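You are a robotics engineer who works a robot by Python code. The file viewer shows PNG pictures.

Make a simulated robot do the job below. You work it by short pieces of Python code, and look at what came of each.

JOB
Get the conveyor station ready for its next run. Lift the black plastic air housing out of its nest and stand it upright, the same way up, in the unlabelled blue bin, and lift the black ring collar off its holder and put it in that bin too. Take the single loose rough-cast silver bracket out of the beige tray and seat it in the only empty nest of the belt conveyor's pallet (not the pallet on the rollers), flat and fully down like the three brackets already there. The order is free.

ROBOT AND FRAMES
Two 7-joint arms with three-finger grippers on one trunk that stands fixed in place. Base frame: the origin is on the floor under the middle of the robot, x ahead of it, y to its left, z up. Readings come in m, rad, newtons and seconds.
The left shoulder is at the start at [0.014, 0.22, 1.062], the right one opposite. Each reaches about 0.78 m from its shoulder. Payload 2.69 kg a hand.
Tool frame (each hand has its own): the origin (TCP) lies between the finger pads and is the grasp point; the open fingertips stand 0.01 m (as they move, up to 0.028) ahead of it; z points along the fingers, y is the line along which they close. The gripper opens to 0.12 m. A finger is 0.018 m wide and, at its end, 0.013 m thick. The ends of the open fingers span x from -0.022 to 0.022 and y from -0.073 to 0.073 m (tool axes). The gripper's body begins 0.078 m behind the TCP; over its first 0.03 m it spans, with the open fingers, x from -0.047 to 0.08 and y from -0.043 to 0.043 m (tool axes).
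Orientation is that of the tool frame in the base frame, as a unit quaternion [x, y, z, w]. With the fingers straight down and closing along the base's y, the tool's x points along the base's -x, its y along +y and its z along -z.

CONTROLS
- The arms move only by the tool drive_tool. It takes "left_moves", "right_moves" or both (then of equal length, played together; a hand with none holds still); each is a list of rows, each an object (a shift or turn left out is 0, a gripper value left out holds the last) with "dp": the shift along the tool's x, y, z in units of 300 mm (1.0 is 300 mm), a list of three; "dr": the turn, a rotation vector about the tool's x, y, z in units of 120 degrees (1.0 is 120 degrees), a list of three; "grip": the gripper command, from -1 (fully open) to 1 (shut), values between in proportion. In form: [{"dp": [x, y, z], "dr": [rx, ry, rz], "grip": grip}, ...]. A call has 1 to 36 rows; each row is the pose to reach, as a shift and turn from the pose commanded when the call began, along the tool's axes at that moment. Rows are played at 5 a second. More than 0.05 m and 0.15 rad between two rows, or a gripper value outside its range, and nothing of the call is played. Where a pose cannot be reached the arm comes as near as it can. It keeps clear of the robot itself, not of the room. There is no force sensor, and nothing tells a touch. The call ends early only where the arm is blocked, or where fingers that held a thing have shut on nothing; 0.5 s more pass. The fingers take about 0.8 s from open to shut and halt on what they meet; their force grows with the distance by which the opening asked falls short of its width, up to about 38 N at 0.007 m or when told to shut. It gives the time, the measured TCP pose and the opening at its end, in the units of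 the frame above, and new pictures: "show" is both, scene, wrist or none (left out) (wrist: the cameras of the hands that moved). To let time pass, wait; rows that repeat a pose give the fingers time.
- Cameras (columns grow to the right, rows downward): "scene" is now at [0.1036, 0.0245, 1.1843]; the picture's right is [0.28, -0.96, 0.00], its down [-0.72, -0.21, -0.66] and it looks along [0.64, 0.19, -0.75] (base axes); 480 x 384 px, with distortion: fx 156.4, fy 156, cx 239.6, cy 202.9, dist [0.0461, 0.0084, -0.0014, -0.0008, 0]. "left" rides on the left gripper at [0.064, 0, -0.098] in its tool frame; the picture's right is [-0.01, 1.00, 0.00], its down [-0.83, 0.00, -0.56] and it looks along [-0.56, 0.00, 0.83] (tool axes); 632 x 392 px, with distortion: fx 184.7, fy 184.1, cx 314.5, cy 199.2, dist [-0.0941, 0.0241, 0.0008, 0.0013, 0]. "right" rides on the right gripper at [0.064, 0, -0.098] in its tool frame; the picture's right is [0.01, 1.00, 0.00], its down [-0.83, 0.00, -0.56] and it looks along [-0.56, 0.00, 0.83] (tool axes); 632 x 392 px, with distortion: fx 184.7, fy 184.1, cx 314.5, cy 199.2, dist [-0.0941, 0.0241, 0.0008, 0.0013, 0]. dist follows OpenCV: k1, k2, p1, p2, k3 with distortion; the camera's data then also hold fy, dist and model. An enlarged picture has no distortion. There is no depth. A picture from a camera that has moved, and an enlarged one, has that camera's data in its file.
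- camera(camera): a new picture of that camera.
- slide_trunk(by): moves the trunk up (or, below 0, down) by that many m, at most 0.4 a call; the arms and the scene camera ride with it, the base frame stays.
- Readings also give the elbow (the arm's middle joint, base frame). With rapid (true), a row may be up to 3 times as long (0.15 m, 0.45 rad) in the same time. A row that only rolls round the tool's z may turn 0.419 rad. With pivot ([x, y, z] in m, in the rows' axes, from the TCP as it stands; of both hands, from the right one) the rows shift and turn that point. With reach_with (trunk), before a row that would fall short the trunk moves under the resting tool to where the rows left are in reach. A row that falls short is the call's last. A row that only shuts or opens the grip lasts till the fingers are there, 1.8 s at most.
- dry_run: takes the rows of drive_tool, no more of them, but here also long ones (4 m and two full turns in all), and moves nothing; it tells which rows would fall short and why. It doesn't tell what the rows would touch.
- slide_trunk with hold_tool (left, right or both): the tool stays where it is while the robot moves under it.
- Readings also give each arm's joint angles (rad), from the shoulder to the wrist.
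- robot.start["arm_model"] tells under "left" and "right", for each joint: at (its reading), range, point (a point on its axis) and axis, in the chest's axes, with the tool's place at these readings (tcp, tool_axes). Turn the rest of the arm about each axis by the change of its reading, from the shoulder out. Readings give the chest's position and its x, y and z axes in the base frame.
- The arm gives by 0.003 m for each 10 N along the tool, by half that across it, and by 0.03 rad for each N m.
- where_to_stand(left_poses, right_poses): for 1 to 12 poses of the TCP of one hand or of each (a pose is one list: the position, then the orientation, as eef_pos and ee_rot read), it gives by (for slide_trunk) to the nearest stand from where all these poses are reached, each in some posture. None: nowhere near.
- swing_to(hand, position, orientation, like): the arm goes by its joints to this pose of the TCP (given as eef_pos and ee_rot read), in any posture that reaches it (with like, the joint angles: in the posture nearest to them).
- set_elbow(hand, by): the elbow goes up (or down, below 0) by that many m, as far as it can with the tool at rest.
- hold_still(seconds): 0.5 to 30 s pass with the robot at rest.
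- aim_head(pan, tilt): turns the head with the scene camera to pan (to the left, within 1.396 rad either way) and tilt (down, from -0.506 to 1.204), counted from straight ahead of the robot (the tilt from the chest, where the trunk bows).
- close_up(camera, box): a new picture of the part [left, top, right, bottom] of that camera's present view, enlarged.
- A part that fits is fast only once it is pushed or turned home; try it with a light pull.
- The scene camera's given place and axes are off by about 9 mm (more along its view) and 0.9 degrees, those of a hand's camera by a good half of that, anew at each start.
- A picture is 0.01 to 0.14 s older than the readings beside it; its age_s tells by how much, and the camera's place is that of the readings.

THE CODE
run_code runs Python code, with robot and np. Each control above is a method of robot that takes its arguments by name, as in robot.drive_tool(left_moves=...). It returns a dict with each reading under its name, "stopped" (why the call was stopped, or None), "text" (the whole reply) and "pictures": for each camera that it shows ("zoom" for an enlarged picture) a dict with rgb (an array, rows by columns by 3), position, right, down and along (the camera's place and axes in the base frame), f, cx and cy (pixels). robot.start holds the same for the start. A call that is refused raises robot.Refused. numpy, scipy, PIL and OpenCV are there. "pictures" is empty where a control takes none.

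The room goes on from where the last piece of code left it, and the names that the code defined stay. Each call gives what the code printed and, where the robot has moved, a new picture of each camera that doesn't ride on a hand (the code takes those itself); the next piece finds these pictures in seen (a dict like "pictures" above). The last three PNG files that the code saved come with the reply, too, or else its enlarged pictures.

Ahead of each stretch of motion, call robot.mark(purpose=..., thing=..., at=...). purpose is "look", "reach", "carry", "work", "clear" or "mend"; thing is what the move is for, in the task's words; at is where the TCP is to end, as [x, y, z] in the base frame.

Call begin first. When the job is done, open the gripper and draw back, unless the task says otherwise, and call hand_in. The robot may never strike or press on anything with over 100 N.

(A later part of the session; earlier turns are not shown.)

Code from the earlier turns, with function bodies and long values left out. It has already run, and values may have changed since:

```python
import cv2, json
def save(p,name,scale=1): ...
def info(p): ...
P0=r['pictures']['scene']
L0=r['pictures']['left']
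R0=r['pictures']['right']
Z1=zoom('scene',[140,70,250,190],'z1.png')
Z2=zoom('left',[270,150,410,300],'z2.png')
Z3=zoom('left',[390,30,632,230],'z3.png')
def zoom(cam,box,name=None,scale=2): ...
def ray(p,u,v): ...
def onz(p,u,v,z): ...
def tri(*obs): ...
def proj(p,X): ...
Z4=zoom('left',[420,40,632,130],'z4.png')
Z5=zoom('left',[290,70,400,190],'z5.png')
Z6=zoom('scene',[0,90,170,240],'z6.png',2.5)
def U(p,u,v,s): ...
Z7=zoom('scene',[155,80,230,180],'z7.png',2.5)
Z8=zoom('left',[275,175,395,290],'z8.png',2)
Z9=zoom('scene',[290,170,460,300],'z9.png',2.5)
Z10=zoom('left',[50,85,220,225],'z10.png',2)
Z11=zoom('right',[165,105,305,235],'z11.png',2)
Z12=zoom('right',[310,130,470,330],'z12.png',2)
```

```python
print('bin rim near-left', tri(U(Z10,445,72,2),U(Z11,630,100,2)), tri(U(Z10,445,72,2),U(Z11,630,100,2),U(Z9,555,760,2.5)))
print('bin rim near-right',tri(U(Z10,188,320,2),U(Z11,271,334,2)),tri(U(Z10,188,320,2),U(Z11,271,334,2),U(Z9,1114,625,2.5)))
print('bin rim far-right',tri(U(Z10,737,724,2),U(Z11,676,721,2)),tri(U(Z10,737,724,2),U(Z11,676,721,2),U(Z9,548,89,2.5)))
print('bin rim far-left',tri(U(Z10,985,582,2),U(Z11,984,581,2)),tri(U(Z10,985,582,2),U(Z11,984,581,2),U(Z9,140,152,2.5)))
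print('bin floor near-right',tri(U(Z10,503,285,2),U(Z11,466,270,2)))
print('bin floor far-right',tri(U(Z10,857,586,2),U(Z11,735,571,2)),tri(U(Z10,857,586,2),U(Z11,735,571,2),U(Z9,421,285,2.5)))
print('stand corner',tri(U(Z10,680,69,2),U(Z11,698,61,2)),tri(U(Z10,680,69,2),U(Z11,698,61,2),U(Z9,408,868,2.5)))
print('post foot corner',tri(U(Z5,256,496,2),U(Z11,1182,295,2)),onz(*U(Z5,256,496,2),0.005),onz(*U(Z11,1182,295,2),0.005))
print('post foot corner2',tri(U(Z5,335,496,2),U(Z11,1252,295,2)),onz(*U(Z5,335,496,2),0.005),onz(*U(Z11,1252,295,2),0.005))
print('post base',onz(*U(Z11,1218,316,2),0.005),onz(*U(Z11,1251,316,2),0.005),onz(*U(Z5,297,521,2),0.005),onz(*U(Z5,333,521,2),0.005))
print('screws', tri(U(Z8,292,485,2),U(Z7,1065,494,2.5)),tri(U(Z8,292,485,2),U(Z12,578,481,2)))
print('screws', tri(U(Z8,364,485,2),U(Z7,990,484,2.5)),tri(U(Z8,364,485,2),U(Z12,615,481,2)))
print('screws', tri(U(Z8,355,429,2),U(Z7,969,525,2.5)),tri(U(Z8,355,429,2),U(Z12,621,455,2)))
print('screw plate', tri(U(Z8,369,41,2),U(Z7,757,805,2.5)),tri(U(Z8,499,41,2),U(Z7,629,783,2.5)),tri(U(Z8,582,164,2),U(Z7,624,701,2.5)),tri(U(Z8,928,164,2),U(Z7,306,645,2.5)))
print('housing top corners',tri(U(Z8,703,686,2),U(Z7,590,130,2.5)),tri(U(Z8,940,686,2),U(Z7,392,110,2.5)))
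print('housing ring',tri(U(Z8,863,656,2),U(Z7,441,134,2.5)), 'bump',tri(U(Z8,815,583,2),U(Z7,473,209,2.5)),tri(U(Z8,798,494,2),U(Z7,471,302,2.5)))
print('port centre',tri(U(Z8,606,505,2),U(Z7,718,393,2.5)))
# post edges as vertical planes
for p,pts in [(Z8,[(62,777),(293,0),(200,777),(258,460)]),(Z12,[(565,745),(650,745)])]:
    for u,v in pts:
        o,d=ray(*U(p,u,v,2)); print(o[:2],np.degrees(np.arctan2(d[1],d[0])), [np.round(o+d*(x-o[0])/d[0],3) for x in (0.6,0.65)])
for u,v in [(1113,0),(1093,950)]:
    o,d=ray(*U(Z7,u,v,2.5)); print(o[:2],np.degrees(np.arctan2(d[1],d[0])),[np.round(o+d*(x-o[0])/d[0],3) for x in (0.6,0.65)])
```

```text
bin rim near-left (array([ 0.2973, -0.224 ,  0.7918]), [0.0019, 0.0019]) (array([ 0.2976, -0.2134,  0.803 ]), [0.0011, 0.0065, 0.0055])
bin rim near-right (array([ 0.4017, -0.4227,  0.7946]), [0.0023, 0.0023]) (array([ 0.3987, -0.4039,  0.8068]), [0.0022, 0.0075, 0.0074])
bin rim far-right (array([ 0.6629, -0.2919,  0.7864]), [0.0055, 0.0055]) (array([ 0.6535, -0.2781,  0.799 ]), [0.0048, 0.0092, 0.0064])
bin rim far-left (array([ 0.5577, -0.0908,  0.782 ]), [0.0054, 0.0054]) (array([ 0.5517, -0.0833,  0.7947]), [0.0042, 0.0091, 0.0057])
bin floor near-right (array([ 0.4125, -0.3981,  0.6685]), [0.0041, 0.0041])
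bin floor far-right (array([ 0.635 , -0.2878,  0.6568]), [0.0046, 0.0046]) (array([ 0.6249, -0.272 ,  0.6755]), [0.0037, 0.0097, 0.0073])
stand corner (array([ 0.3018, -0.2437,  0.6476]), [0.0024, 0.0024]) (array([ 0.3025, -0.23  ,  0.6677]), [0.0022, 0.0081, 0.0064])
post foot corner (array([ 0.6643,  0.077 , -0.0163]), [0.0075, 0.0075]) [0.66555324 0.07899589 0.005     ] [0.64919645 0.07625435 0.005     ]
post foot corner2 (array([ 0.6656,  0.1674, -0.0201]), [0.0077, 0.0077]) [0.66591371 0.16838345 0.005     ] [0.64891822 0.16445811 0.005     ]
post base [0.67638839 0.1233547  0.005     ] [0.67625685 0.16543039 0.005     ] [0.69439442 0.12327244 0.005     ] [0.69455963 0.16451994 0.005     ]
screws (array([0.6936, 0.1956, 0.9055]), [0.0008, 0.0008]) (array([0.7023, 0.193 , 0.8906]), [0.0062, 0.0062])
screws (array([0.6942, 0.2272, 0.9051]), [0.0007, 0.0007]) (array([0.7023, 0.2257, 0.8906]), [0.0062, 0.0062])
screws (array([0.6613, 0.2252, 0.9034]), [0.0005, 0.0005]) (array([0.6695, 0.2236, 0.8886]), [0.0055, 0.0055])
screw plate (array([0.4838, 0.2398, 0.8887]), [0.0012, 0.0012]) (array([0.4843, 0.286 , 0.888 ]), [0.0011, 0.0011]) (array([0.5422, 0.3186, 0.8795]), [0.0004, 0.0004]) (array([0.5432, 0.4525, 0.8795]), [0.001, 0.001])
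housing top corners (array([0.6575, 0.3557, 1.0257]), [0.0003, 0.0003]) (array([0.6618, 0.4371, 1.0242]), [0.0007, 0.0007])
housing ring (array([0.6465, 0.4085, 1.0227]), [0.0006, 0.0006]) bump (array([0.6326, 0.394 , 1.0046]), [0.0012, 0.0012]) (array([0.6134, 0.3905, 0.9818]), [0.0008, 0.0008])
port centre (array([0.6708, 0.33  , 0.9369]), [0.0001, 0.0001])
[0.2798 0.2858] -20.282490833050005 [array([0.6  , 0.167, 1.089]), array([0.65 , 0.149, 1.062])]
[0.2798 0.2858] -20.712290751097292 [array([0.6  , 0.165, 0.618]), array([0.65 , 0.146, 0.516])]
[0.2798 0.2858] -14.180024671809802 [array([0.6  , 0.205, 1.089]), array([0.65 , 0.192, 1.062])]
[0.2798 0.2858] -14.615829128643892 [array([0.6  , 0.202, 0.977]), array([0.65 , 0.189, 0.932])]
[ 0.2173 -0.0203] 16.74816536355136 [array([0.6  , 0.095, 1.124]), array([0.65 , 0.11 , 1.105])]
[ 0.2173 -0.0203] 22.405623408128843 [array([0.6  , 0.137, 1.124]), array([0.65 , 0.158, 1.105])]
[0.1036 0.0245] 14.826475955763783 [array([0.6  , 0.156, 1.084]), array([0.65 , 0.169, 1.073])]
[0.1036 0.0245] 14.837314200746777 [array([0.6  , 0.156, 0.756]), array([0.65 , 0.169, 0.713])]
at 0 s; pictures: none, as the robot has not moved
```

```python
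# keep sharp tiles of the present views first (free)
def tiles(cam,boxes): return [zoom(cam,b) for b in boxes]
T_s0=tiles('scene',[[x,y,x+80,y+64] for x in (0,60,120,180) for y in (70,120,170)])
robot.mark(purpose='look',thing='empty nest of the belt conveyor pallet',at=[0.3451,0.2843,1.1697])
r=robot.aim_head(pan=0.95,tilt=0.6)
print(r['text'])
P1=r['pictures']['scene']; info(P1); save(P1,'s1.png',2.5)
```

```text
time_s: 1.4
left_eef_pos: [0.3449, 0.2845, 1.1697]
left_ee_rot: [-0.001, 1.0, 0.0, 0.001]
left_opening: 0.1203
left_joint angles: [2.958, 0.679, 0.869, 1.37, -0.782, -1.922, 0.51]
left_elbow: [0.1208, 0.3832, 1.2789]
right_eef_pos: [0.2811, -0.0207, 1.1667]
right_ee_rot: [0.0, 1.0, 0.0, 0.0]
right_opening: 0.12
right_joint angles: [2.845, 0.194, 1.29, 1.395, -0.538, -1.754, 1.141]
right_elbow: [0.1586, -0.251, 1.3174]
trunk travel left (down, up): [-0.424, 0.014]
chest position: [-0.0067, 0.0003, 1.0656]
chest axes: [[0.9803, 0.0, -0.1976], [0.0, 1.0, 0.0], [0.1976, 0.0, 0.9803]]
head pan, tilt: [0.948, 0.602]
{'position': array([0.078 , 0.0803, 1.207 ]), 'right': array([ 0.8123, -0.5833,  0.    ]), 'down': array([-0.3304, -0.4601, -0.8241]), 'along': array([ 0.4807,  0.6694, -0.5664]), 'f': 156.4, 'cx': 239.6, 'cy': 202.9, 'fy': 156.0, 'dist': array([ 0.0461,  0.0084, -0.0014, -0.0008,  0.    ]), 'model': 'radial', 'age_s': 0.12} (384, 480, 3)
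at 1 s; pictures: scene, s1.png
```

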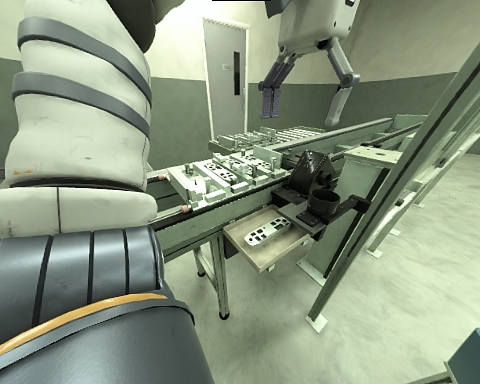

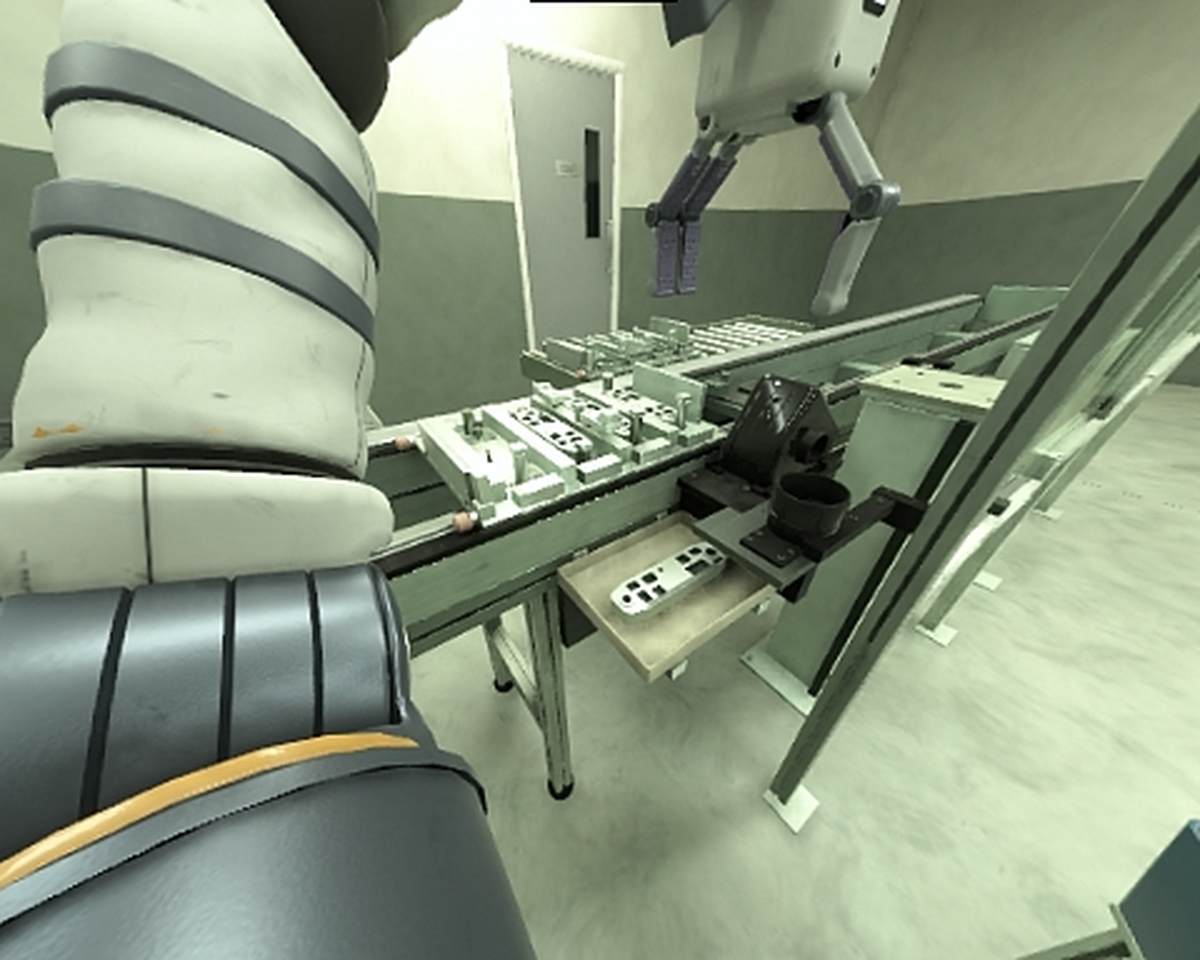

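```python
Y1=zoom('scene',[160,150,240,214],'y1.png',2.5); info(Y1)
Y2=zoom('scene',[230,200,310,264],'y2.png',2.5); info(Y2)
Y3=zoom('scene',[265,145,365,235],'y3.png',2.5); info(Y3)
```

```text
{'position': array([0.078 , 0.0803, 1.207 ]), 'right': array([ 0.8123, -0.5833,  0.    ]), 'down': array([-0.3304, -0.4601, -0.8241]), 'along': array([ 0.4807,  0.6694, -0.5664]), 'f': 941.6, 'cx': 475.2, 'cy': 316.9, 'age_s': 0.12} (384, 480, 3)
{'position': array([0.078 , 0.0803, 1.207 ]), 'right': array([ 0.8123, -0.5833,  0.    ]), 'down': array([-0.3304, -0.4601, -0.8241]), 'along': array([ 0.4807,  0.6694, -0.5664]), 'f': 941.6, 'cx': 58.5, 'cy': 17.3, 'age_s': 0.12} (384, 480, 3)
{'position': array([0.078 , 0.0803, 1.207 ]), 'right': array([ 0.8123, -0.5833,  0.    ]), 'down': array([-0.3304, -0.4601, -0.8241]), 'along': array([ 0.4807,  0.6694, -0.5664]), 'f': 669.7, 'cx': -74.8, 'cy': 246.4, 'age_s': 0.12} (384, 480, 3)
at 1 s; pictures: y1.png, y2.png, y3.png
```

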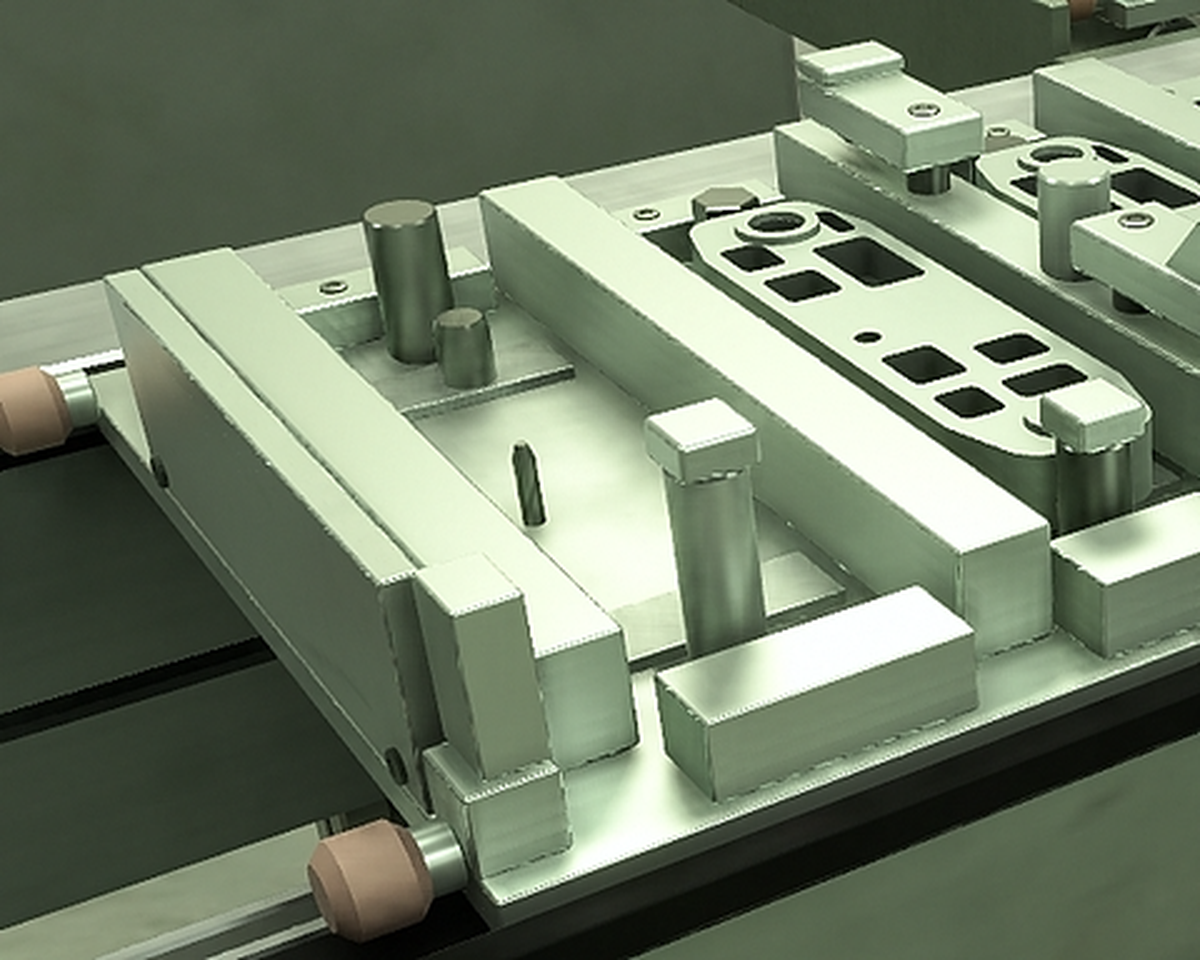

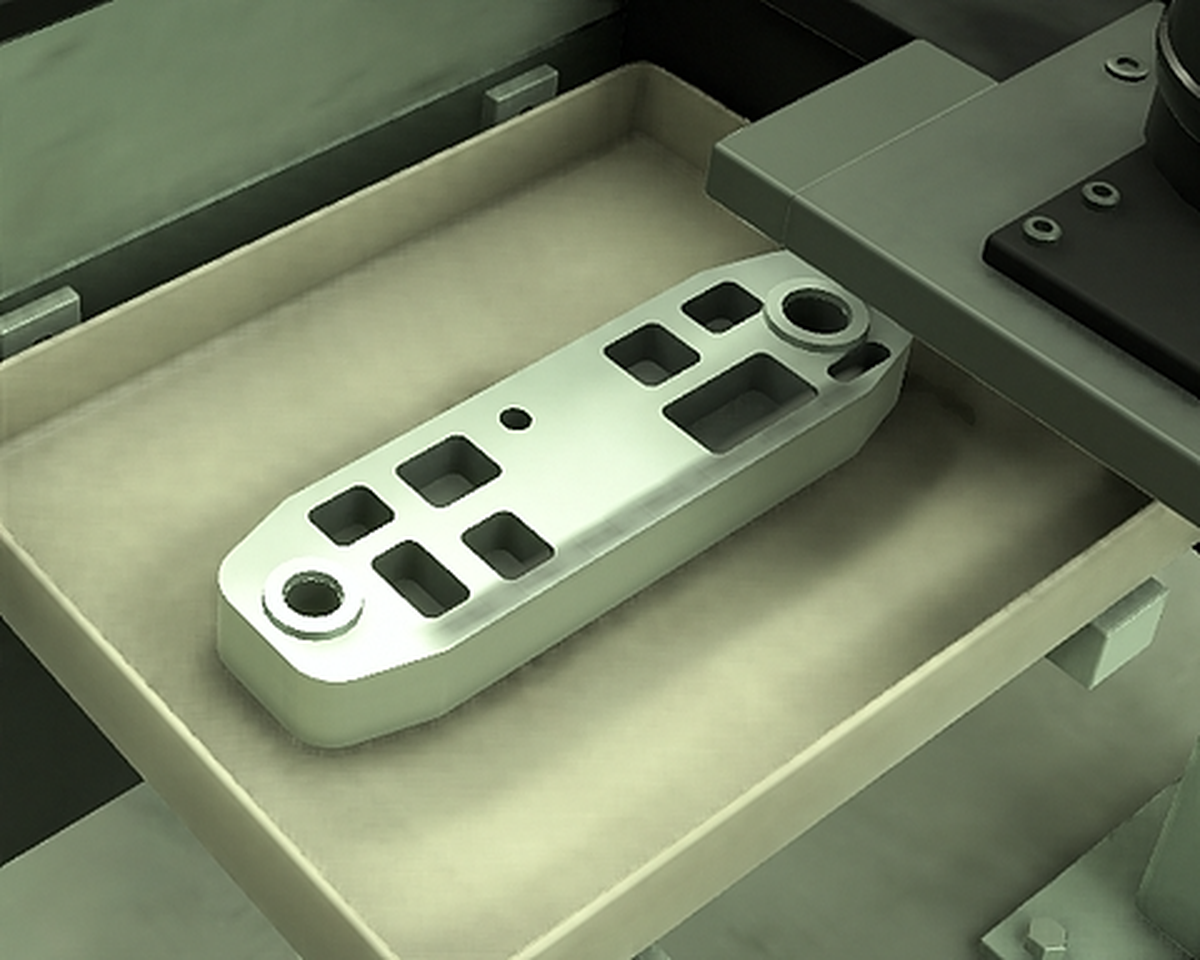

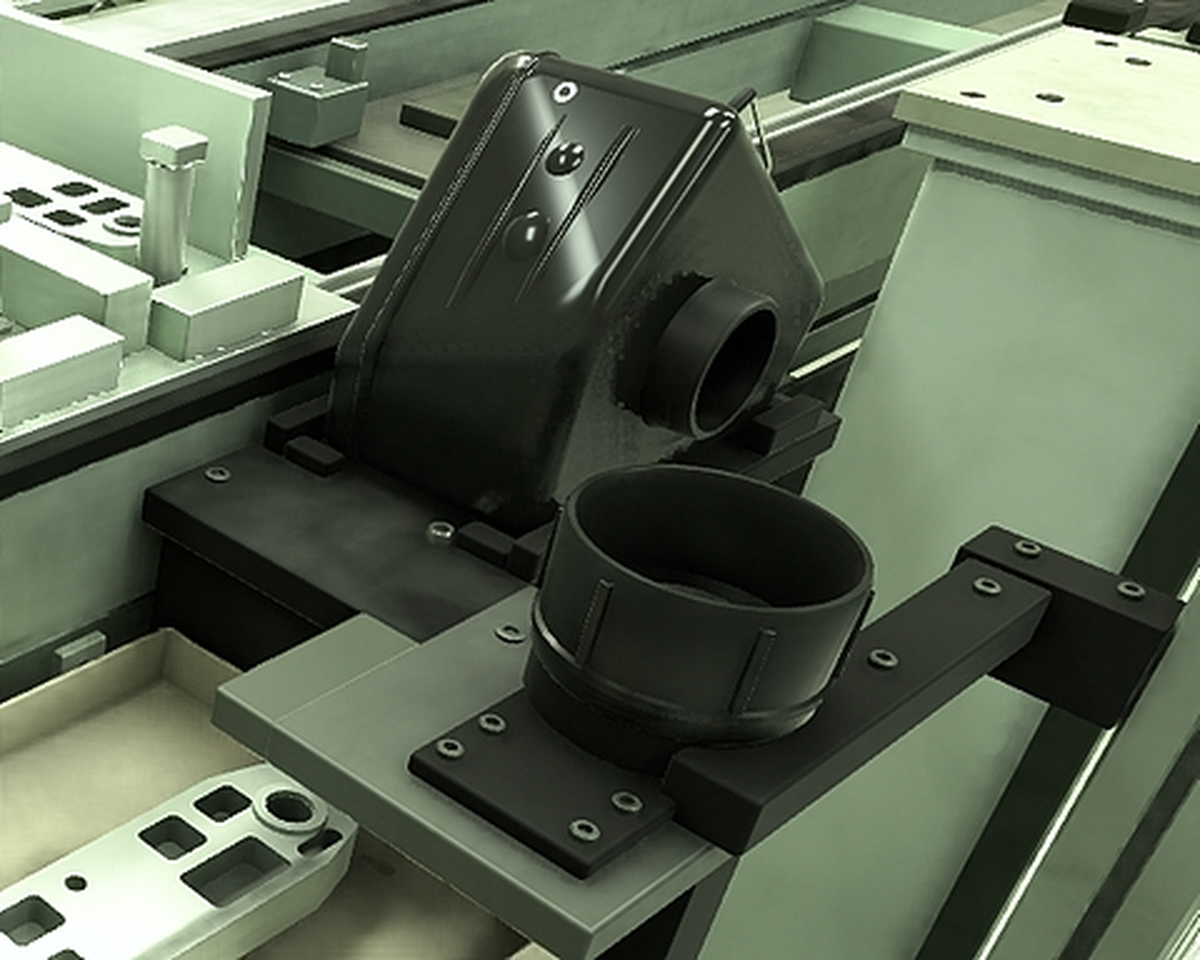

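```python
Y4=zoom('scene',[250,10,370,135],'y4.png',2.5); info(Y4)
Y5=zoom('left',[430,105,590,185],'y5.png',2); info(Y5)
Y6=zoom('left',[420,0,632,110],'y6.png',2); info(Y6)
```

```text
{'position': array([0.078 , 0.0803, 1.207 ]), 'right': array([ 0.8123, -0.5833,  0.    ]), 'down': array([-0.3304, -0.4601, -0.8241]), 'along': array([ 0.4807,  0.6694, -0.5664]), 'f': 526.6, 'cx': 12.7, 'cy': 603.2, 'age_s': 0.12} (384, 480, 3)
{'position': array([0.2797, 0.2859, 1.2676]), 'right': array([ 0.0039,  1.    , -0.0012]), 'down': array([ 0.8299, -0.0026,  0.558 ]), 'along': array([ 0.5579, -0.0032, -0.8299]), 'f': 654.2, 'cx': -423.4, 'cy': 404.7, 'age_s': 0.093} (389, 632, 3)
{'position': array([0.2797, 0.2859, 1.2676]), 'right': array([ 0.0039,  1.    , -0.0012]), 'down': array([ 0.8299, -0.0026,  0.558 ]), 'along': array([ 0.5579, -0.0032, -0.8299]), 'f': 535.8, 'cx': -321.4, 'cy': 649.8, 'age_s': 0.093} (389, 632, 3)
at 1 s; pictures: y4.png, y5.png, y6.png
```

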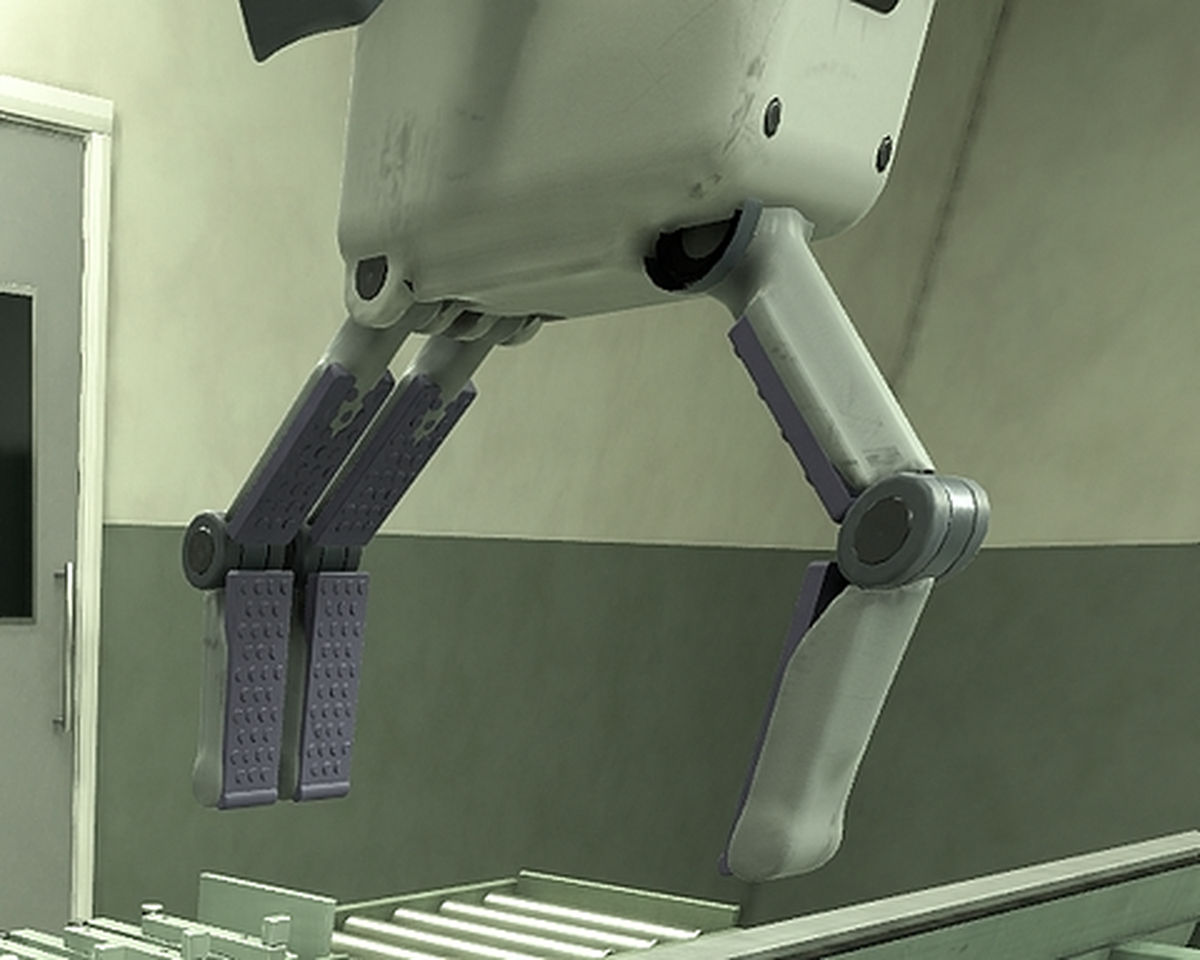

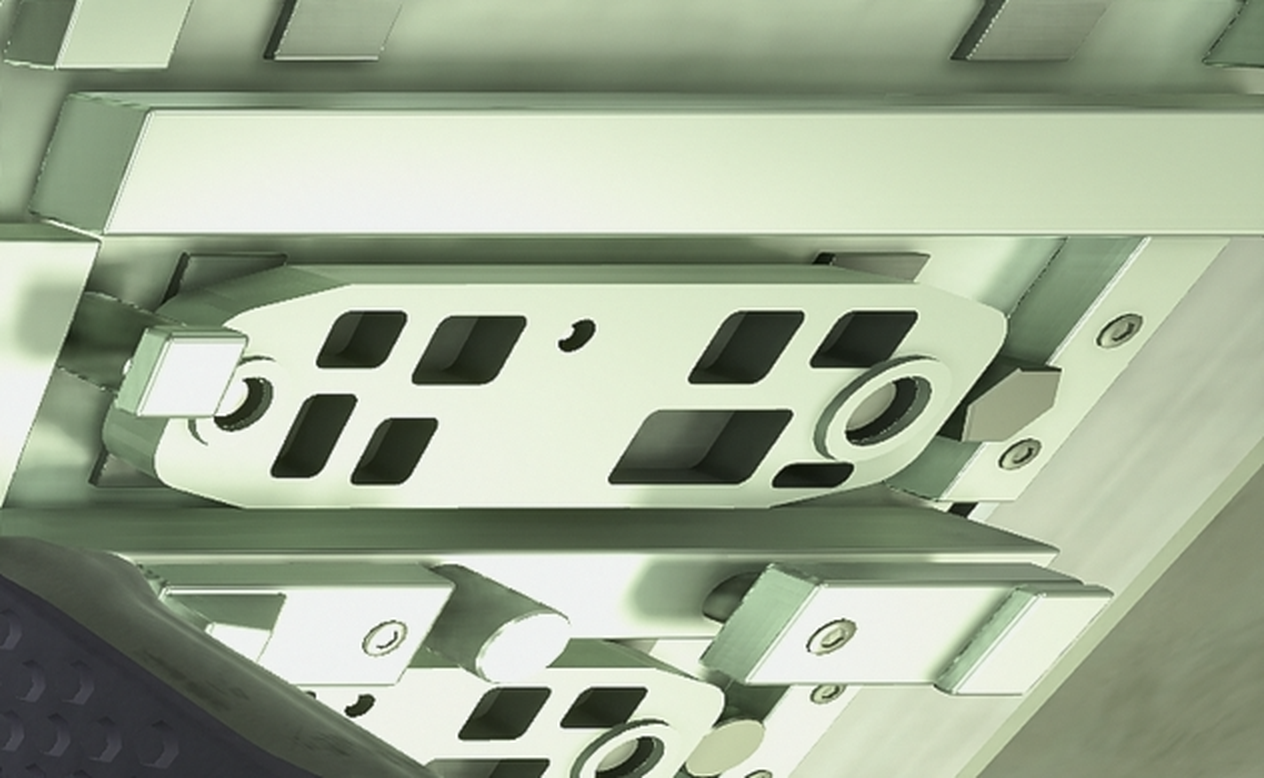

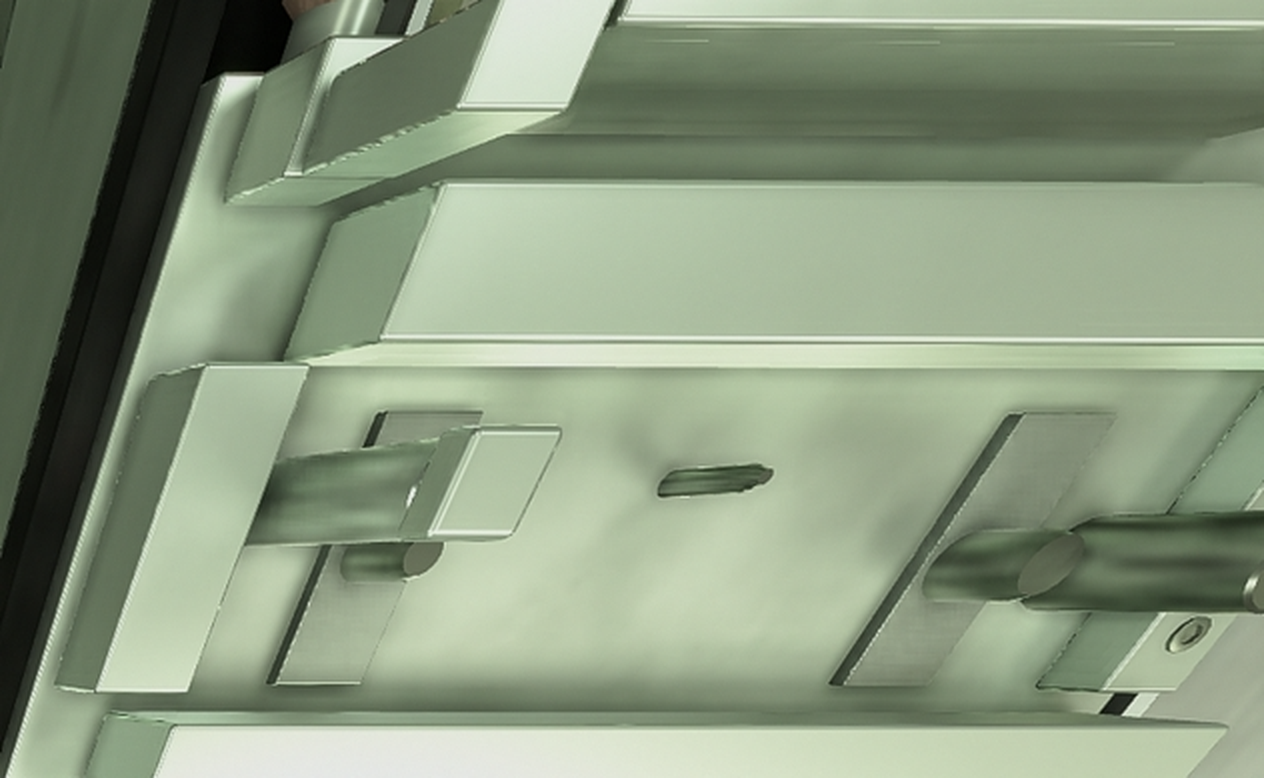

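```python
from scipy.spatial.transform import Rotation as Rot, Slerp
from scipy.optimize import least_squares
RD=Rot.from_quat([0,1,0,0])
def ori(yaw=0,pitch=0,roll=0):
    # fingers down, then leaning forward by pitch (deg), heading yaw (deg); roll about tool z
    return Rot.from_euler('z',yaw,degrees=True)*Rot.from_euler('y',-pitch,degrees=True)*RD*Rot.from_euler('z',roll,degrees=True)
def pose(p,R): return [float(x) for x in list(p)+list(R.as_quat())]
print(ori(0,45).as_matrix().round(2))
def wts(l=None,r=None):
    kw={}
    if l: kw['left_poses']=l
    if r: kw['right_poses']=r
    try: return robot.where_to_stand(**kw)['text']
    except robot.Refused as e: return 'refused '+str(e)
print('bracket',wts([pose([0.385,0.35,0.82],ori())]))
print('nest',wts([pose([0.277,0.62,0.95],ori(90))]))
print('both',wts([pose([0.385,0.35,0.82],ori()),pose([0.277,0.62,0.95],ori(90)),pose([0.277,0.62,1.05],ori(90))]))
for pt in (0,20,35,50):
    print('collar L',pt,wts([pose([0.539,0.264,0.93],ori(0,pt))]))
    print('collar R',pt,wts(None,[pose([0.539,0.264,0.93],ori(40,pt))]))
    print('housing',pt,wts([pose([0.66,0.397,0.99],ori(0,pt))]))
    print('bin L',pt,wts([pose([0.47,-0.24,0.78],ori(27,pt))]),'|',wts([pose([0.47,-0.24,0.78],ori(-63,pt))]))
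    print('bin R',pt,wts(None,[pose([0.42,-0.28,0.72],ori(27,pt))]))
```

```text
[[-0.71  0.    0.71]
 [ 0.    1.    0.  ]
 [-0.71  0.   -0.71]]
bracket by: 0.0
nest by: 0.0
both by: 0.0
collar L 0 by: -0.1
collar R 0 by: None
housing 0 by: None
bin L 0 by: None | by: None
bin R 0 by: 0.0
collar L 20 by: -0.1
collar R 20 by: None
housing 20 by: None
bin L 20 by: None | by: None
bin R 20 by: 0.0
collar L 35 by: 0.0
collar R 35 by: None
housing 35 by: None
bin L 35 by: None | by: None
bin R 35 by: 0.0
collar L 50 by: 0.0
collar R 50 by: None
housing 50 by: -0.1
bin L 50 by: None | by: 0.0
bin R 50 by: 0.0
at 1 s; pictures: scene
```

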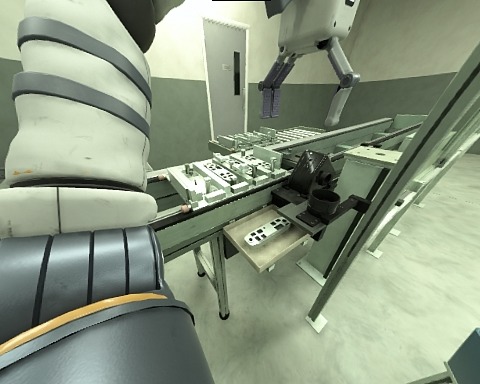

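```python
import time
t=time.time()
for z in (1.2,1.05,0.95,0.85,0.75,0.65,0.5):
    lo,hi=0.6,1.2; last=None
    for i in range(7):
        m=(lo+hi)/2
        w=wts([pose([m,0.22,z],ori(0,90))])
        if 'None' in w: hi=m
        else: lo=m; last=w
    print(z,round(lo,3),last,round(time.time()-t,1))
```

```text
1.2 0.75 by: 0.0 0.3
1.05 0.802 by: -0.1 0.7
0.95 0.816 by: -0.2 1.0
0.85 0.844 by: -0.3 1.3
0.75 0.872 by: -0.4 1.6
0.65 0.881 by: -0.4 1.9
0.5 0.858 by: -0.4 2.2
at 1 s; pictures: scene
```

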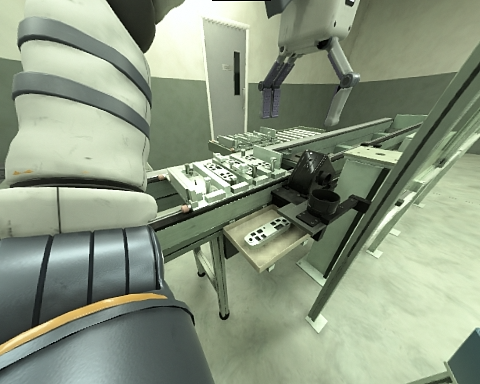

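```python
for p in (Z1,Z6,Z7,Z9,Y1,Y2,Y3,Y4,P0,P1): p['cam']='scene'
for p in (Z2,Z3,Z4,Z5,Z8,Z10,Y5,Y6,L0): p['cam']='left'
for p in (Z11,Z12,R0): p['cam']='right'
def zoom(cam,box,name=None,scale=None):
    r=robot.close_up(camera=cam,box=box); p=r['pictures']['zoom']; p['cam']=cam
    if name: save(p,name,scale or (2.5 if cam=='scene' else 2))
    return p
OBS=[]
def add(p,**kw):
    s=2.5 if p['cam']=='scene' else 2
    for n,(u,v) in kw.items(): OBS.append((n,)+U(p,u,v,s))
add(Y1,pinB=(461,317),thin=(521,444),d1a=(960,553),d1b=(1047,523),d1c=(481,192),sm2=(867,337),hB2=(779,221),sf2=(646,213),cl1=(923,109),cl2=(1135,219),w0=(620,630),padB=(574,366),e1=(973,629),e2=(917,587),e3=(708,724),e4=(657,676),pal=(497,904),cap=(701,424),n2w1=(969,402),n2w3=(924,364),n2w4=(1013,348),n2w5=(803,286),n2w6=(869,260))
add(Y6,pinB=(1052,563),thin=(768,474),w0=(383,340),padB=(847,683),e1=(97,690),e2=(188,691),e3=(206,365),e4=(308,366),pal=(219,74),d1a=(173,726),d1c=(1227,727),cap=(497,484),pinA=(423,555))
add(Y5,d1a=(151,111),d1b=(105,233),sm2=(576,335),hB2=(888,411),sf2=(1121,331),cl1=(833,638),cl2=(385,638),n2w1=(362,339),n2w3=(469,350),n2w4=(394,451),n2w5=(746,347),n2w6=(701,447))
add(Z6,pinB=(47,459),thin=(147,523),d1a=(521,480),d1b=(575,445),d1c=(12,370),sm2=(399,378),hB2=(293,326),sf2=(185,350),cl1=(358,227),cl2=(544,258),cap=(252,459),hA=(984,771),sm=(1049,654),hB=(1166,551),e1=(555,519),e2=(505,508),e3=(388,632),e4=(337,618))
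add(Y2,hA=(313,594),sm=(515,418),hB=(817,311),w1=(351,515),w2=(421,578),w3=(448,470),w4=(508,545),w5=(651,354),w6=(740,402),s1=(1041,228),s2=(1100,193),s5=(1126,66))
add(Z5,hA=(619,199),sm=(640,421),w1=(652,273),w2=(587,273),w3=(638,353),w4=(573,339),w5=(622,530),w6=(563,541),s1=(443,673),s2=(442,722),s3=(319,673),s4=(322,722),pf1=(256,496),pf2=(335,496),bolt2=(52,414))
add(Y3,s1=(449,747),s2=(491,722),s3=(584,829),s4=(626,801),s5=(509,632),s6=(217,473),s7=(440,528),s8=(986,585),s9=(1027,547),s10=(1130,589),ring=(565,92))
add(Z7,s1=(600,819),s2=(629,783),s3=(731,843),s4=(757,805),s5=(624,701),s6=(306,645),s7=(538,626),s8=(969,525),s9=(990,484),s10=(1065,494),ring=(441,134))
add(Z8,s2=(499,41),s4=(369,41),s5=(582,164),s6=(928,164),s7=(713,238),s8=(355,429),s9=(364,485),s10=(292,485),ring=(863,656))
add(Z12,s8=(621,455),s9=(615,481),s10=(578,481),sm=(859,104),w3=(870,70),w4=(837,64),w1=(895,30),w2=(857,30),pf1=(385,90),pf2=(431,90))
add(Z10,bNL=(445,72),bNR=(188,320),bFR=(737,724),bFL=(985,582),fNR=(503,285),fFR=(857,586),st=(680,69),bolt1=(1119,41),bolt3=(1197,347))
add(Z11,bNL=(630,100),bNR=(271,334),bFR=(676,721),bFL=(984,581),fNR=(466,270),fFR=(735,571),st=(698,61),pf1=(1182,295),pf2=(1252,295),bolt2=(1013,222))
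add(Z9,bNL=(555,760),bNR=(1114,625),bFR=(548,89),bFL=(140,152),fFR=(421,285),st=(408,868))
CAL={c:np.zeros(6) for c in ('scene','left','right')}
def corr(p,cal=None):
    c=(cal or CAL)[p['cam']]
    R=np.stack([p['right'],p['down'],p['along']],1); u_,_,vt=np.linalg.svd(R); R=u_@vt
    R2=R@Rot.from_rotvec(c[3:]).as_matrix()
    q=dict(p); q['position']=np.array(p['position'])+R@c[:3]; q['right'],q['down'],q['along']=R2.T
    return q
SAMEZ=[['d1a','d1b','d1c','w0'],['sm2','n2w1','n2w3','n2w4','n2w5','n2w6'],['sm','w1','w2','w3','w4','w5','w6'],['hA','hB'],['s1','s2','s3','s4'],['bNL','bNR','bFR','bFL'],['e1','e2','e3','e4'],['s9','s10']]
FIXZ={'pf1':(0.007,0.003),'pf2':(0.007,0.003),'bolt2':(0.012,0.004)}
LOOSE={'bNL','bNR','bFR','bFL','fNR','fFR'}
def BA(verbose=True):
    from collections import defaultdict
    by=defaultdict(list)
    for n,p,u,v in OBS: by[n].append((p,u,v))
    names=[n for n in by if max(np.linalg.norm(o[0]['position']-by[n][0][0]['position']) for o in by[n])>0.03]
    X0=np.array([tri(*by[n])[0] for n in names]); ix={n:i for i,n in enumerate(names)}
    cams=['scene','left','right']; views={}
    rows=[]
    for n,p,u,v in OBS:
        if n not in ix: continue
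        R=np.stack([p['right'],p['down'],p['along']],1); u_,_,vt=np.linalg.svd(R); R=u_@vt
        o,d=ray(p,u,v); key=(p['cam'],)+tuple(np.round(o,2)); vi=views.setdefault(key,len(views))
        rows.append((ix[n],cams.index(p['cam']),vi,o,R,R.T@d,(0.8/p['f'])*(3 if n in LOOSE else 1),n))
    I=np.array([r[0] for r in rows]);C=np.array([r[1] for r in rows]);V=np.array([r[2] for r in rows]);O=np.array([r[3] for r in rows]);RR=np.array([r[4] for r in rows]);D=np.array([r[5] for r in rows]);S=np.array([r[6] for r in rows])
    nv=len(views)
    sig=np.array([[.006,.006,.009]+[.01]*3,[.003,.003,.005]+[.006]*3,[.003,.003,.005]+[.006]*3])
    def f(x,raw=False):
        c=x[:18].reshape(3,6); w=x[18:18+6*nv].reshape(nv,6); X=x[18+6*nv:].reshape(-1,3)
        cc=c[C]+w[V]
        q=np.einsum('nij,ni->nj',RR,X[I]-O)-cc[:,:3]
        q=Rot.from_rotvec(-cc[:,3:]).apply(q); q/=np.linalg.norm(q,axis=1)[:,None]
        e=(q-D)/S[:,None]
        if raw: return np.linalg.norm(e,axis=1)
        out=[e.ravel(),(c/sig).ravel(),(w/np.array([.0004]*3+[.001]*3)).ravel()]
        for g in SAMEZ:
            z=np.array([X[ix[n],2] for n in g if n in ix]); out.append((z-z.mean())/0.0004)
        out.append(np.array([(X[ix[n],2]-z)/s for n,(z,s) in FIXZ.items() if n in ix]))
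        return np.concatenate(out)
    sol=least_squares(f,np.r_[np.zeros(18+6*nv),X0.ravel()],loss='soft_l1',f_scale=2,x_scale=0.001)
    c=sol.x[:18].reshape(3,6); X=sol.x[18+6*nv:].reshape(-1,3)
    sd=np.sqrt(np.diag(np.linalg.inv(sol.jac.T@sol.jac)))
    for i,k in enumerate(cams):
        CAL[k]=c[i]; print(k,(c[i,:3]*1e3).round(1),np.degrees(c[i,3:]).round(2),'+-',(sd[6*i:6*i+3]*1e3).round(1),np.degrees(sd[6*i+3:6*i+6]).round(2))
    e=f(sol.x,True); print('rms',np.sqrt((e**2).mean()).round(2),[(rows[i][7],cams[C[i]],V[i],e[i].round(1)) for i in np.argsort(-e)[:5]])
    global PT,VW
    PT={n:X[ix[n]] for n in names}; VW={k:sol.x[18+6*i:24+6*i] for k,i in views.items()}
    sdX=sd[18+6*nv:].reshape(-1,3)
    if verbose:
        for n in names: print(n,PT[n].round(4),(sdX[ix[n]]*1e3).round(1))
BA()
```

```text
scene [-2.5  3.3 -1.3] [-0.3   0.46  0.14] +- [1.5 2.2 2.4] [0.15 0.19 0.17]
left [-5.2  0.2  8.6] [ 0.22  0.39 -0.02] +- [3.  2.3 2.8] [0.18 0.2  0.19]
right [1.2 3.2 2. ] [-0.45  0.23  0.13] +- [2.3 2.3 2.7] [0.2  0.23 0.19]
rms 0.36 [('s5', 'scene', np.int64(2), np.float64(1.1)), ('pal', 'left', np.int64(1), np.float64(0.9)), ('w1', 'right', np.int64(3), np.float64(0.8)), ('d1a', 'left', np.int64(1), np.float64(0.8)), ('w6', 'left', np.int64(1), np.float64(0.7))]
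pinB [0.2797 0.7147 0.9302] [3.1 6.3 4.4]
thin [0.2616 0.6296 0.9293] [2.8 5.5 4.3]
d1a [0.3162 0.5006 0.9372] [2.7 4.4 4.1]
d1b [0.3411 0.501  0.9372] [2.8 4.4 4.1]
d1c [0.3163 0.786  0.9373] [3.4 6.7 4.1]
sm2 [0.3649 0.6288 0.9327] [3.2 5.4 4.2]
hB2 [0.3827 0.7143 0.9358] [3.6 6.3 4.4]
sf2 [0.3665 0.7771 0.9223] [3.7 7.  4.6]
cl1 [0.4317 0.7068 0.963 ] [3.9 6.4 4.3]
cl2 [0.4313 0.5923 0.9635] [3.6 5.3 4.2]
w0 [0.2377 0.5154 0.937 ] [2.4 4.4 4.1]
padB [0.3077 0.7064 0.9107] [3.2 6.3 4.6]
e1 [0.3082 0.4824 0.9281] [2.6 4.3 4.1]
e2 [0.3082 0.5072 0.928 ] [2.7 4.4 4.1]
e3 [0.2413 0.4824 0.9281] [2.3 4.2 4.1]
e4 [0.2412 0.5068 0.928 ] [2.4 4.4 4.1]
pal [0.1879 0.477  0.9065] [2.1 4.2 4.3]
cap [0.2666 0.5244 0.9752] [2.5 4.6 4. ]
n2w1 [0.3659 0.5766 0.9327] [3.1 5.  4.2]
n2w3 [0.3685 0.6043 0.9327] [3.2 5.2 4.2]
n2w4 [0.3938 0.599  0.9327] [3.3 5.2 4.2]
n2w5 [0.3678 0.672  0.9327] [3.3 5.7 4.2]
n2w6 [0.3929 0.6773 0.9328] [3.5 5.8 4.2]
hA [0.3166 0.3473 0.8064] [2.5 3.4 4.7]
sm [0.393  0.3629 0.8046] [2.9 3.6 4.6]
hB [0.4812 0.3449 0.8064] [3.8 3.8 4.8]
w1 [0.3403 0.362  0.8046] [2.6 3.5 4.6]
w2 [0.3405 0.338  0.8045] [2.6 3.3 4.6]
w3 [0.368  0.3595 0.8046] [2.8 3.5 4.6]
w4 [0.3632 0.334  0.8045] [2.7 3.3 4.6]
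w5 [0.4366 0.3597 0.8046] [3.2 3.6 4.6]
w6 [0.4415 0.335  0.8045] [3.3 3.5 4.6]
s1 [0.4647 0.2846 0.8816] [3.3 3.2 4.3]
s2 [0.4855 0.2844 0.8817] [3.5 3.2 4.3]
s5 [0.5438 0.3166 0.8731] [4.  3.6 4.4]
s3 [0.4647 0.2386 0.8817] [3.3 3.  4.3]
s4 [0.4855 0.2385 0.8817] [3.5 3.  4.3]
pf1 [0.6631 0.0836 0.0068] [4.6 4.6 2.9]
pf2 [0.663  0.1723 0.0068] [4.5 4.7 2.9]
bolt2 [ 0.5725 -0.125   0.0124] [4.6 4.6 3.9]
s6 [0.5444 0.4506 0.8731] [4.2 4.4 4.6]
s7 [0.5781 0.3705 0.8755] [4.4 4.  4.5]
s8 [0.6644 0.2234 0.8957] [5.  3.4 4.4]
s9 [0.6974 0.2254 0.8972] [5.2 3.5 4.4]
s10 [0.6974 0.1936 0.8972] [5.2 3.4 4.4]
ring [0.6453 0.4048 1.0176] [5.1 4.3 4. ]
bNL [ 0.304  -0.2235  0.7834] [3.2 3.8 5.7]
bNR [ 0.4105 -0.426   0.7834] [4.4 6.  5.7]
bFR [ 0.6685 -0.2883  0.7834] [6.6 5.2 5.7]
bFL [ 0.5608 -0.0862  0.7834] [5.2 3.5 5.7]
fNR [ 0.4202 -0.3974  0.6605] [ 6.3 12.3 15.6]
fFR [ 0.6403 -0.2827  0.6552] [ 9.2  7.4 11.4]
st [ 0.3085 -0.2397  0.6457] [3.  3.4 6.1]
at 1 s; pictures: none, as the robot has not moved
```

```python
def Uc(p,u,v):
    q=corr(p); key=(p['cam'],)+tuple(np.round(p['position'],2))
    if key in VW: q=corr(p,{p['cam']:CAL[p['cam']]+VW[key]})
    return U(q,u,v,2.5 if p['cam']=='scene' else 2)
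def Z(p,u,v,z): return onz(*Uc(p,u,v),z).round(4)
def onax(p,u,v,ax,val):
    o,d=ray(*Uc(p,u,v)); return (o+d*(val-o[ax])/d[ax]).round(4)
zt=PT['sm'][2]
print('edges Z5',[Z(Z5,*q,zt) for q in [(537,245),(691,245),(526,580),(654,580),(615,149)]])
print('edges Y2',[Z(Y2,*q,zt) for q in [(450,651),(862,397),(285,499),(700,274),(260,645),(912,340)]])
a=Z(Y2,450,651,zt); print('bottom',onax(Y2,440,717,1,a[1]))
print('pinA',Z(Y6,423,555,PT['pinB'][2]), 'hA2',Z(Y5,240,403,PT['hB2'][2]))
print('cap',[Z(Y1,*q,PT['cap'][2]) for q in [(646,419),(714,398),(756,432),(684,452)]])
print('far post',Z(Y1,420,355,0.908), onax(Y1,400,212,1,0.742))
print('n2 ends',Z(Y5,975,385,PT['sm2'][2]),Z(Y5,162,430,PT['sm2'][2]),'sides',Z(Y5,600,284,PT['sm2'][2]),Z(Y5,500,507,PT['sm2'][2]))
print('end wall',tri(Uc(Y1,416,572),Uc(Y6,620,22)),'block',tri(Uc(Y1,522,592),Uc(Y6,459,108)),tri(Uc(Y1,481,552),Uc(Y6,566,110)))
print('plate',tri(Uc(Y2,715,145),Uc(Z5,635,603)),tri(Uc(Y2,706,192),Uc(Z5,630,588)))
print('tray',tri(Uc(Z5,349,40),Uc(Z6,1118,900)),tri(Uc(Z5,936,40),Uc(Z6,731,797)))
# arm model
AM=robot.start['arm_model']
def fk(hand,q):
    m=AM[hand]; R=np.eye(3); t=np.zeros(3); pts=[]
    for i in range(7):
        a=np.array(m['axis'][i]); a=a/np.linalg.norm(a); p=np.array(m['point'][i]); pts.append(R@p+t)
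        Ri=cv2.Rodrigues(a*(q[i]-m['at'][i]))[0]
        t=t+R@(p-Ri@p); R=R@Ri
    return R@np.array(m['tcp'])+t, R@np.array(m['tool_axes']).T, np.array(pts)
ST=robot.camera(camera='left')
print(ST.keys())
ST=r
cp=np.array(ST['chest position']); cR=np.array(ST['chest axes']).T
p,R,pts=fk('left',ST['left_joint angles']); print(cp+cR@p,(cR@R).round(3),cp+pts@cR.T)
```

```text
edges Z5 [array([0.3313, 0.3191, 0.8046]), array([0.3314, 0.3751, 0.8046]), array([0.4582, 0.3208, 0.8046]), array([0.4583, 0.3754, 0.8046]), array([0.3017, 0.3448, 0.8046])]
edges Y2 [array([0.3315, 0.3185, 0.8046]), array([0.467 , 0.3183, 0.8046]), array([0.331 , 0.3749, 0.8046]), array([0.4694, 0.3739, 0.8046]), array([0.2992, 0.3441, 0.8046]), array([0.4937, 0.3246, 0.8046])]
bottom [0.3307 0.3185 0.7834]
pinA [0.278  0.5527 0.9302] hA2 [0.3805 0.5514 0.9358]
cap [array([0.2578, 0.5335, 0.9752]), array([0.2749, 0.5344, 0.9752]), array([0.2745, 0.5135, 0.9752]), array([0.2574, 0.5139, 0.9752])]
far post [0.2755 0.7463 0.908 ] [0.2767 0.742  0.9538]
n2 ends [0.3772 0.7356 0.9327] [0.3882 0.5373 0.9327] sides [0.3533 0.6271 0.9327] [0.4087 0.6349 0.9327]
end wall (array([0.197 , 0.5169, 0.964 ]), [0.0004, 0.0004]) block (array([0.2093, 0.4903, 0.9677]), [0.0001, 0.0001]) (array([0.2093, 0.5112, 0.9673]), [0.0003, 0.0003])
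plate (array([0.442 , 0.3556, 0.8704]), [0.0, 0.0]) (array([0.4417, 0.3558, 0.8564]), [0.0001, 0.0001])
tray (array([0.2717, 0.2529, 0.8055]), [0.0012, 0.0012]) (array([0.271 , 0.4482, 0.8066]), [0.0003, 0.0003])
dict_keys(['stopped', 'text', 'taken', 'pictures'])
[0.34376257 0.28458782 1.16858926] [[-1.    -0.002  0.   ]
 [-0.002  1.     0.001]
 [-0.     0.001 -1.   ]] [[0.012906   0.1545     1.061648  ]
 [0.012906   0.2205     1.061648  ]
 [0.03827374 0.27539253 1.12468334]
 [0.1195312  0.38657358 1.27765005]
 [0.19369323 0.3680192  1.32611337]
 [0.34369449 0.28442473 1.38900893]
 [0.3436579  0.28449037 1.33401696]]
at 1 s; pictures: none, as the robot has not moved
```

```python
CMD={h:[np.array(ST[h+'_eef_pos']),Rot.from_quat(ST[h+'_ee_rot']),-1.0] for h in ('left','right')}
def G(w): return float(np.clip(1-2*w/0.12,-1,1))
def path(start,wps,v=0.04,w=0.12,blend=0.03,n=None):
    # wps: list of (pos,Rot,grip or None); smooth poses at 5 Hz with rounded corners and eased ends
    P=[np.array(start[0],float)];Rs=[start[1]];g=[start[2]]
    for p,R,gg in wps:
        P.append(np.array(p,float));Rs.append(R if R is not None else Rs[-1]);g.append(g[-1] if gg is None else gg)
    P=np.array(P); L=[max(np.linalg.norm(P[i+1]-P[i]),(Rs[i].inv()*Rs[i+1]).magnitude()*v/w,1e-4) for i in range(len(wps))]
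    S=np.r_[0,np.cumsum(L)]; s=np.linspace(0,S[-1],1500)
    Q=Slerp(S,Rot.concatenate(Rs))(s).as_quat()
    for i in range(1,len(Q)):
        if Q[i]@Q[i-1]<0: Q[i]*=-1
    D=np.c_[np.stack([np.interp(s,S,P[:,k]) for k in range(3)],1),Q,np.interp(s,S,g)]
    k=min(int(blend/(s[1]-s[0])),700)
    if k>0 and len(wps)>1:
        E=np.r_[2*D[0]-D[k:0:-1],D,2*D[-1]-D[-2:-k-2:-1]]; ker=np.hanning(2*k+1); ker/=ker.sum()
        D=np.stack([np.convolve(E[:,j],ker,'valid') for j in range(8)],1)
    if n is None: n=max(2,int(np.ceil(S[-1]/v+2.0)))
    sp=np.minimum(1,np.minimum(np.arange(1,n+1),np.arange(n,0,-1))/3.0); t=np.cumsum(sp)/sp.sum()*S[-1]
    out=np.stack([np.interp(t,s,D[:,j]) for j in range(8)],1)
    return [(o[:3],Rot.from_quat(o[3:7]),float(np.clip(o[7],-1,1))) for o in out]
def torows(hand,poses):
    p0,R0_,_=CMD[hand]
    return [dict(dp=(R0_.inv().apply(p-p0)/0.3).tolist(),dr=((R0_.inv()*R).as_rotvec()/np.radians(120)).tolist(),grip=g) for p,R,g in poses]
def rep(r,hands=('left',)):
    global ST
    ST=r
    print('t',r['time_s'],'stopped',r['stopped'],'chest',r['chest position'],r['chest axes'][0])
    for h in hands:
        e=(CMD[h][1].inv()*Rot.from_quat(r[h+'_ee_rot'])).as_rotvec()
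        print(h,r[h+'_eef_pos'],'err mm',((np.array(r[h+'_eef_pos'])-CMD[h][0])*1e3).round(1),'rot err deg',np.degrees(e).round(2),'open',r[h+'_opening'],'q',r[h+'_joint angles'],'elbow',r[h+'_elbow'])
def play(left=None,right=None,dry=False,**kw):
    a={}
    if left: a['left_moves']=torows('left',left)
    if right: a['right_moves']=torows('right',right)
    if dry:
        r=robot.dry_run(**a); print(r['text']); return r
    r=robot.drive_tool(**a,**kw); hs=[]
    for h,ps in (('left',left),('right',right)):
        if ps: CMD[h]=list(ps[-1]); hs.append(h)
    rep(r,hs)
    if r['stopped'] or 'short' in r['text']: print(r['text'])
    return r
def go(hand,wps,dry=False,**kw):
    return play(**{hand:path(CMD[hand],wps,**kw)},dry=dry)
play(left=[(np.array(p),R,G(.08)) for p,R in [([0.39,0.346,0.96],ori(0)),([0.398,0.346,0.824],ori(0)),([0.398,0.346,0.854],ori(0)),([0.325,0.346,0.86],ori(0)),([0.32,0.36,1.03],ori(20)),([0.279,0.632,1.05],ori(90)),([0.279,0.632,0.96],ori(90))]],dry=True);
```

```text
left hand would fall short: row 6, 7 (row 6: joint 1, 6 at its end (1 is at the shoulder); short by 0.163 m and 0.716 rad; another posture of the arm reaches the last pose; with reach_with the robot looks for a place from which the rows are in reach)
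at 1 s; pictures: scene
```

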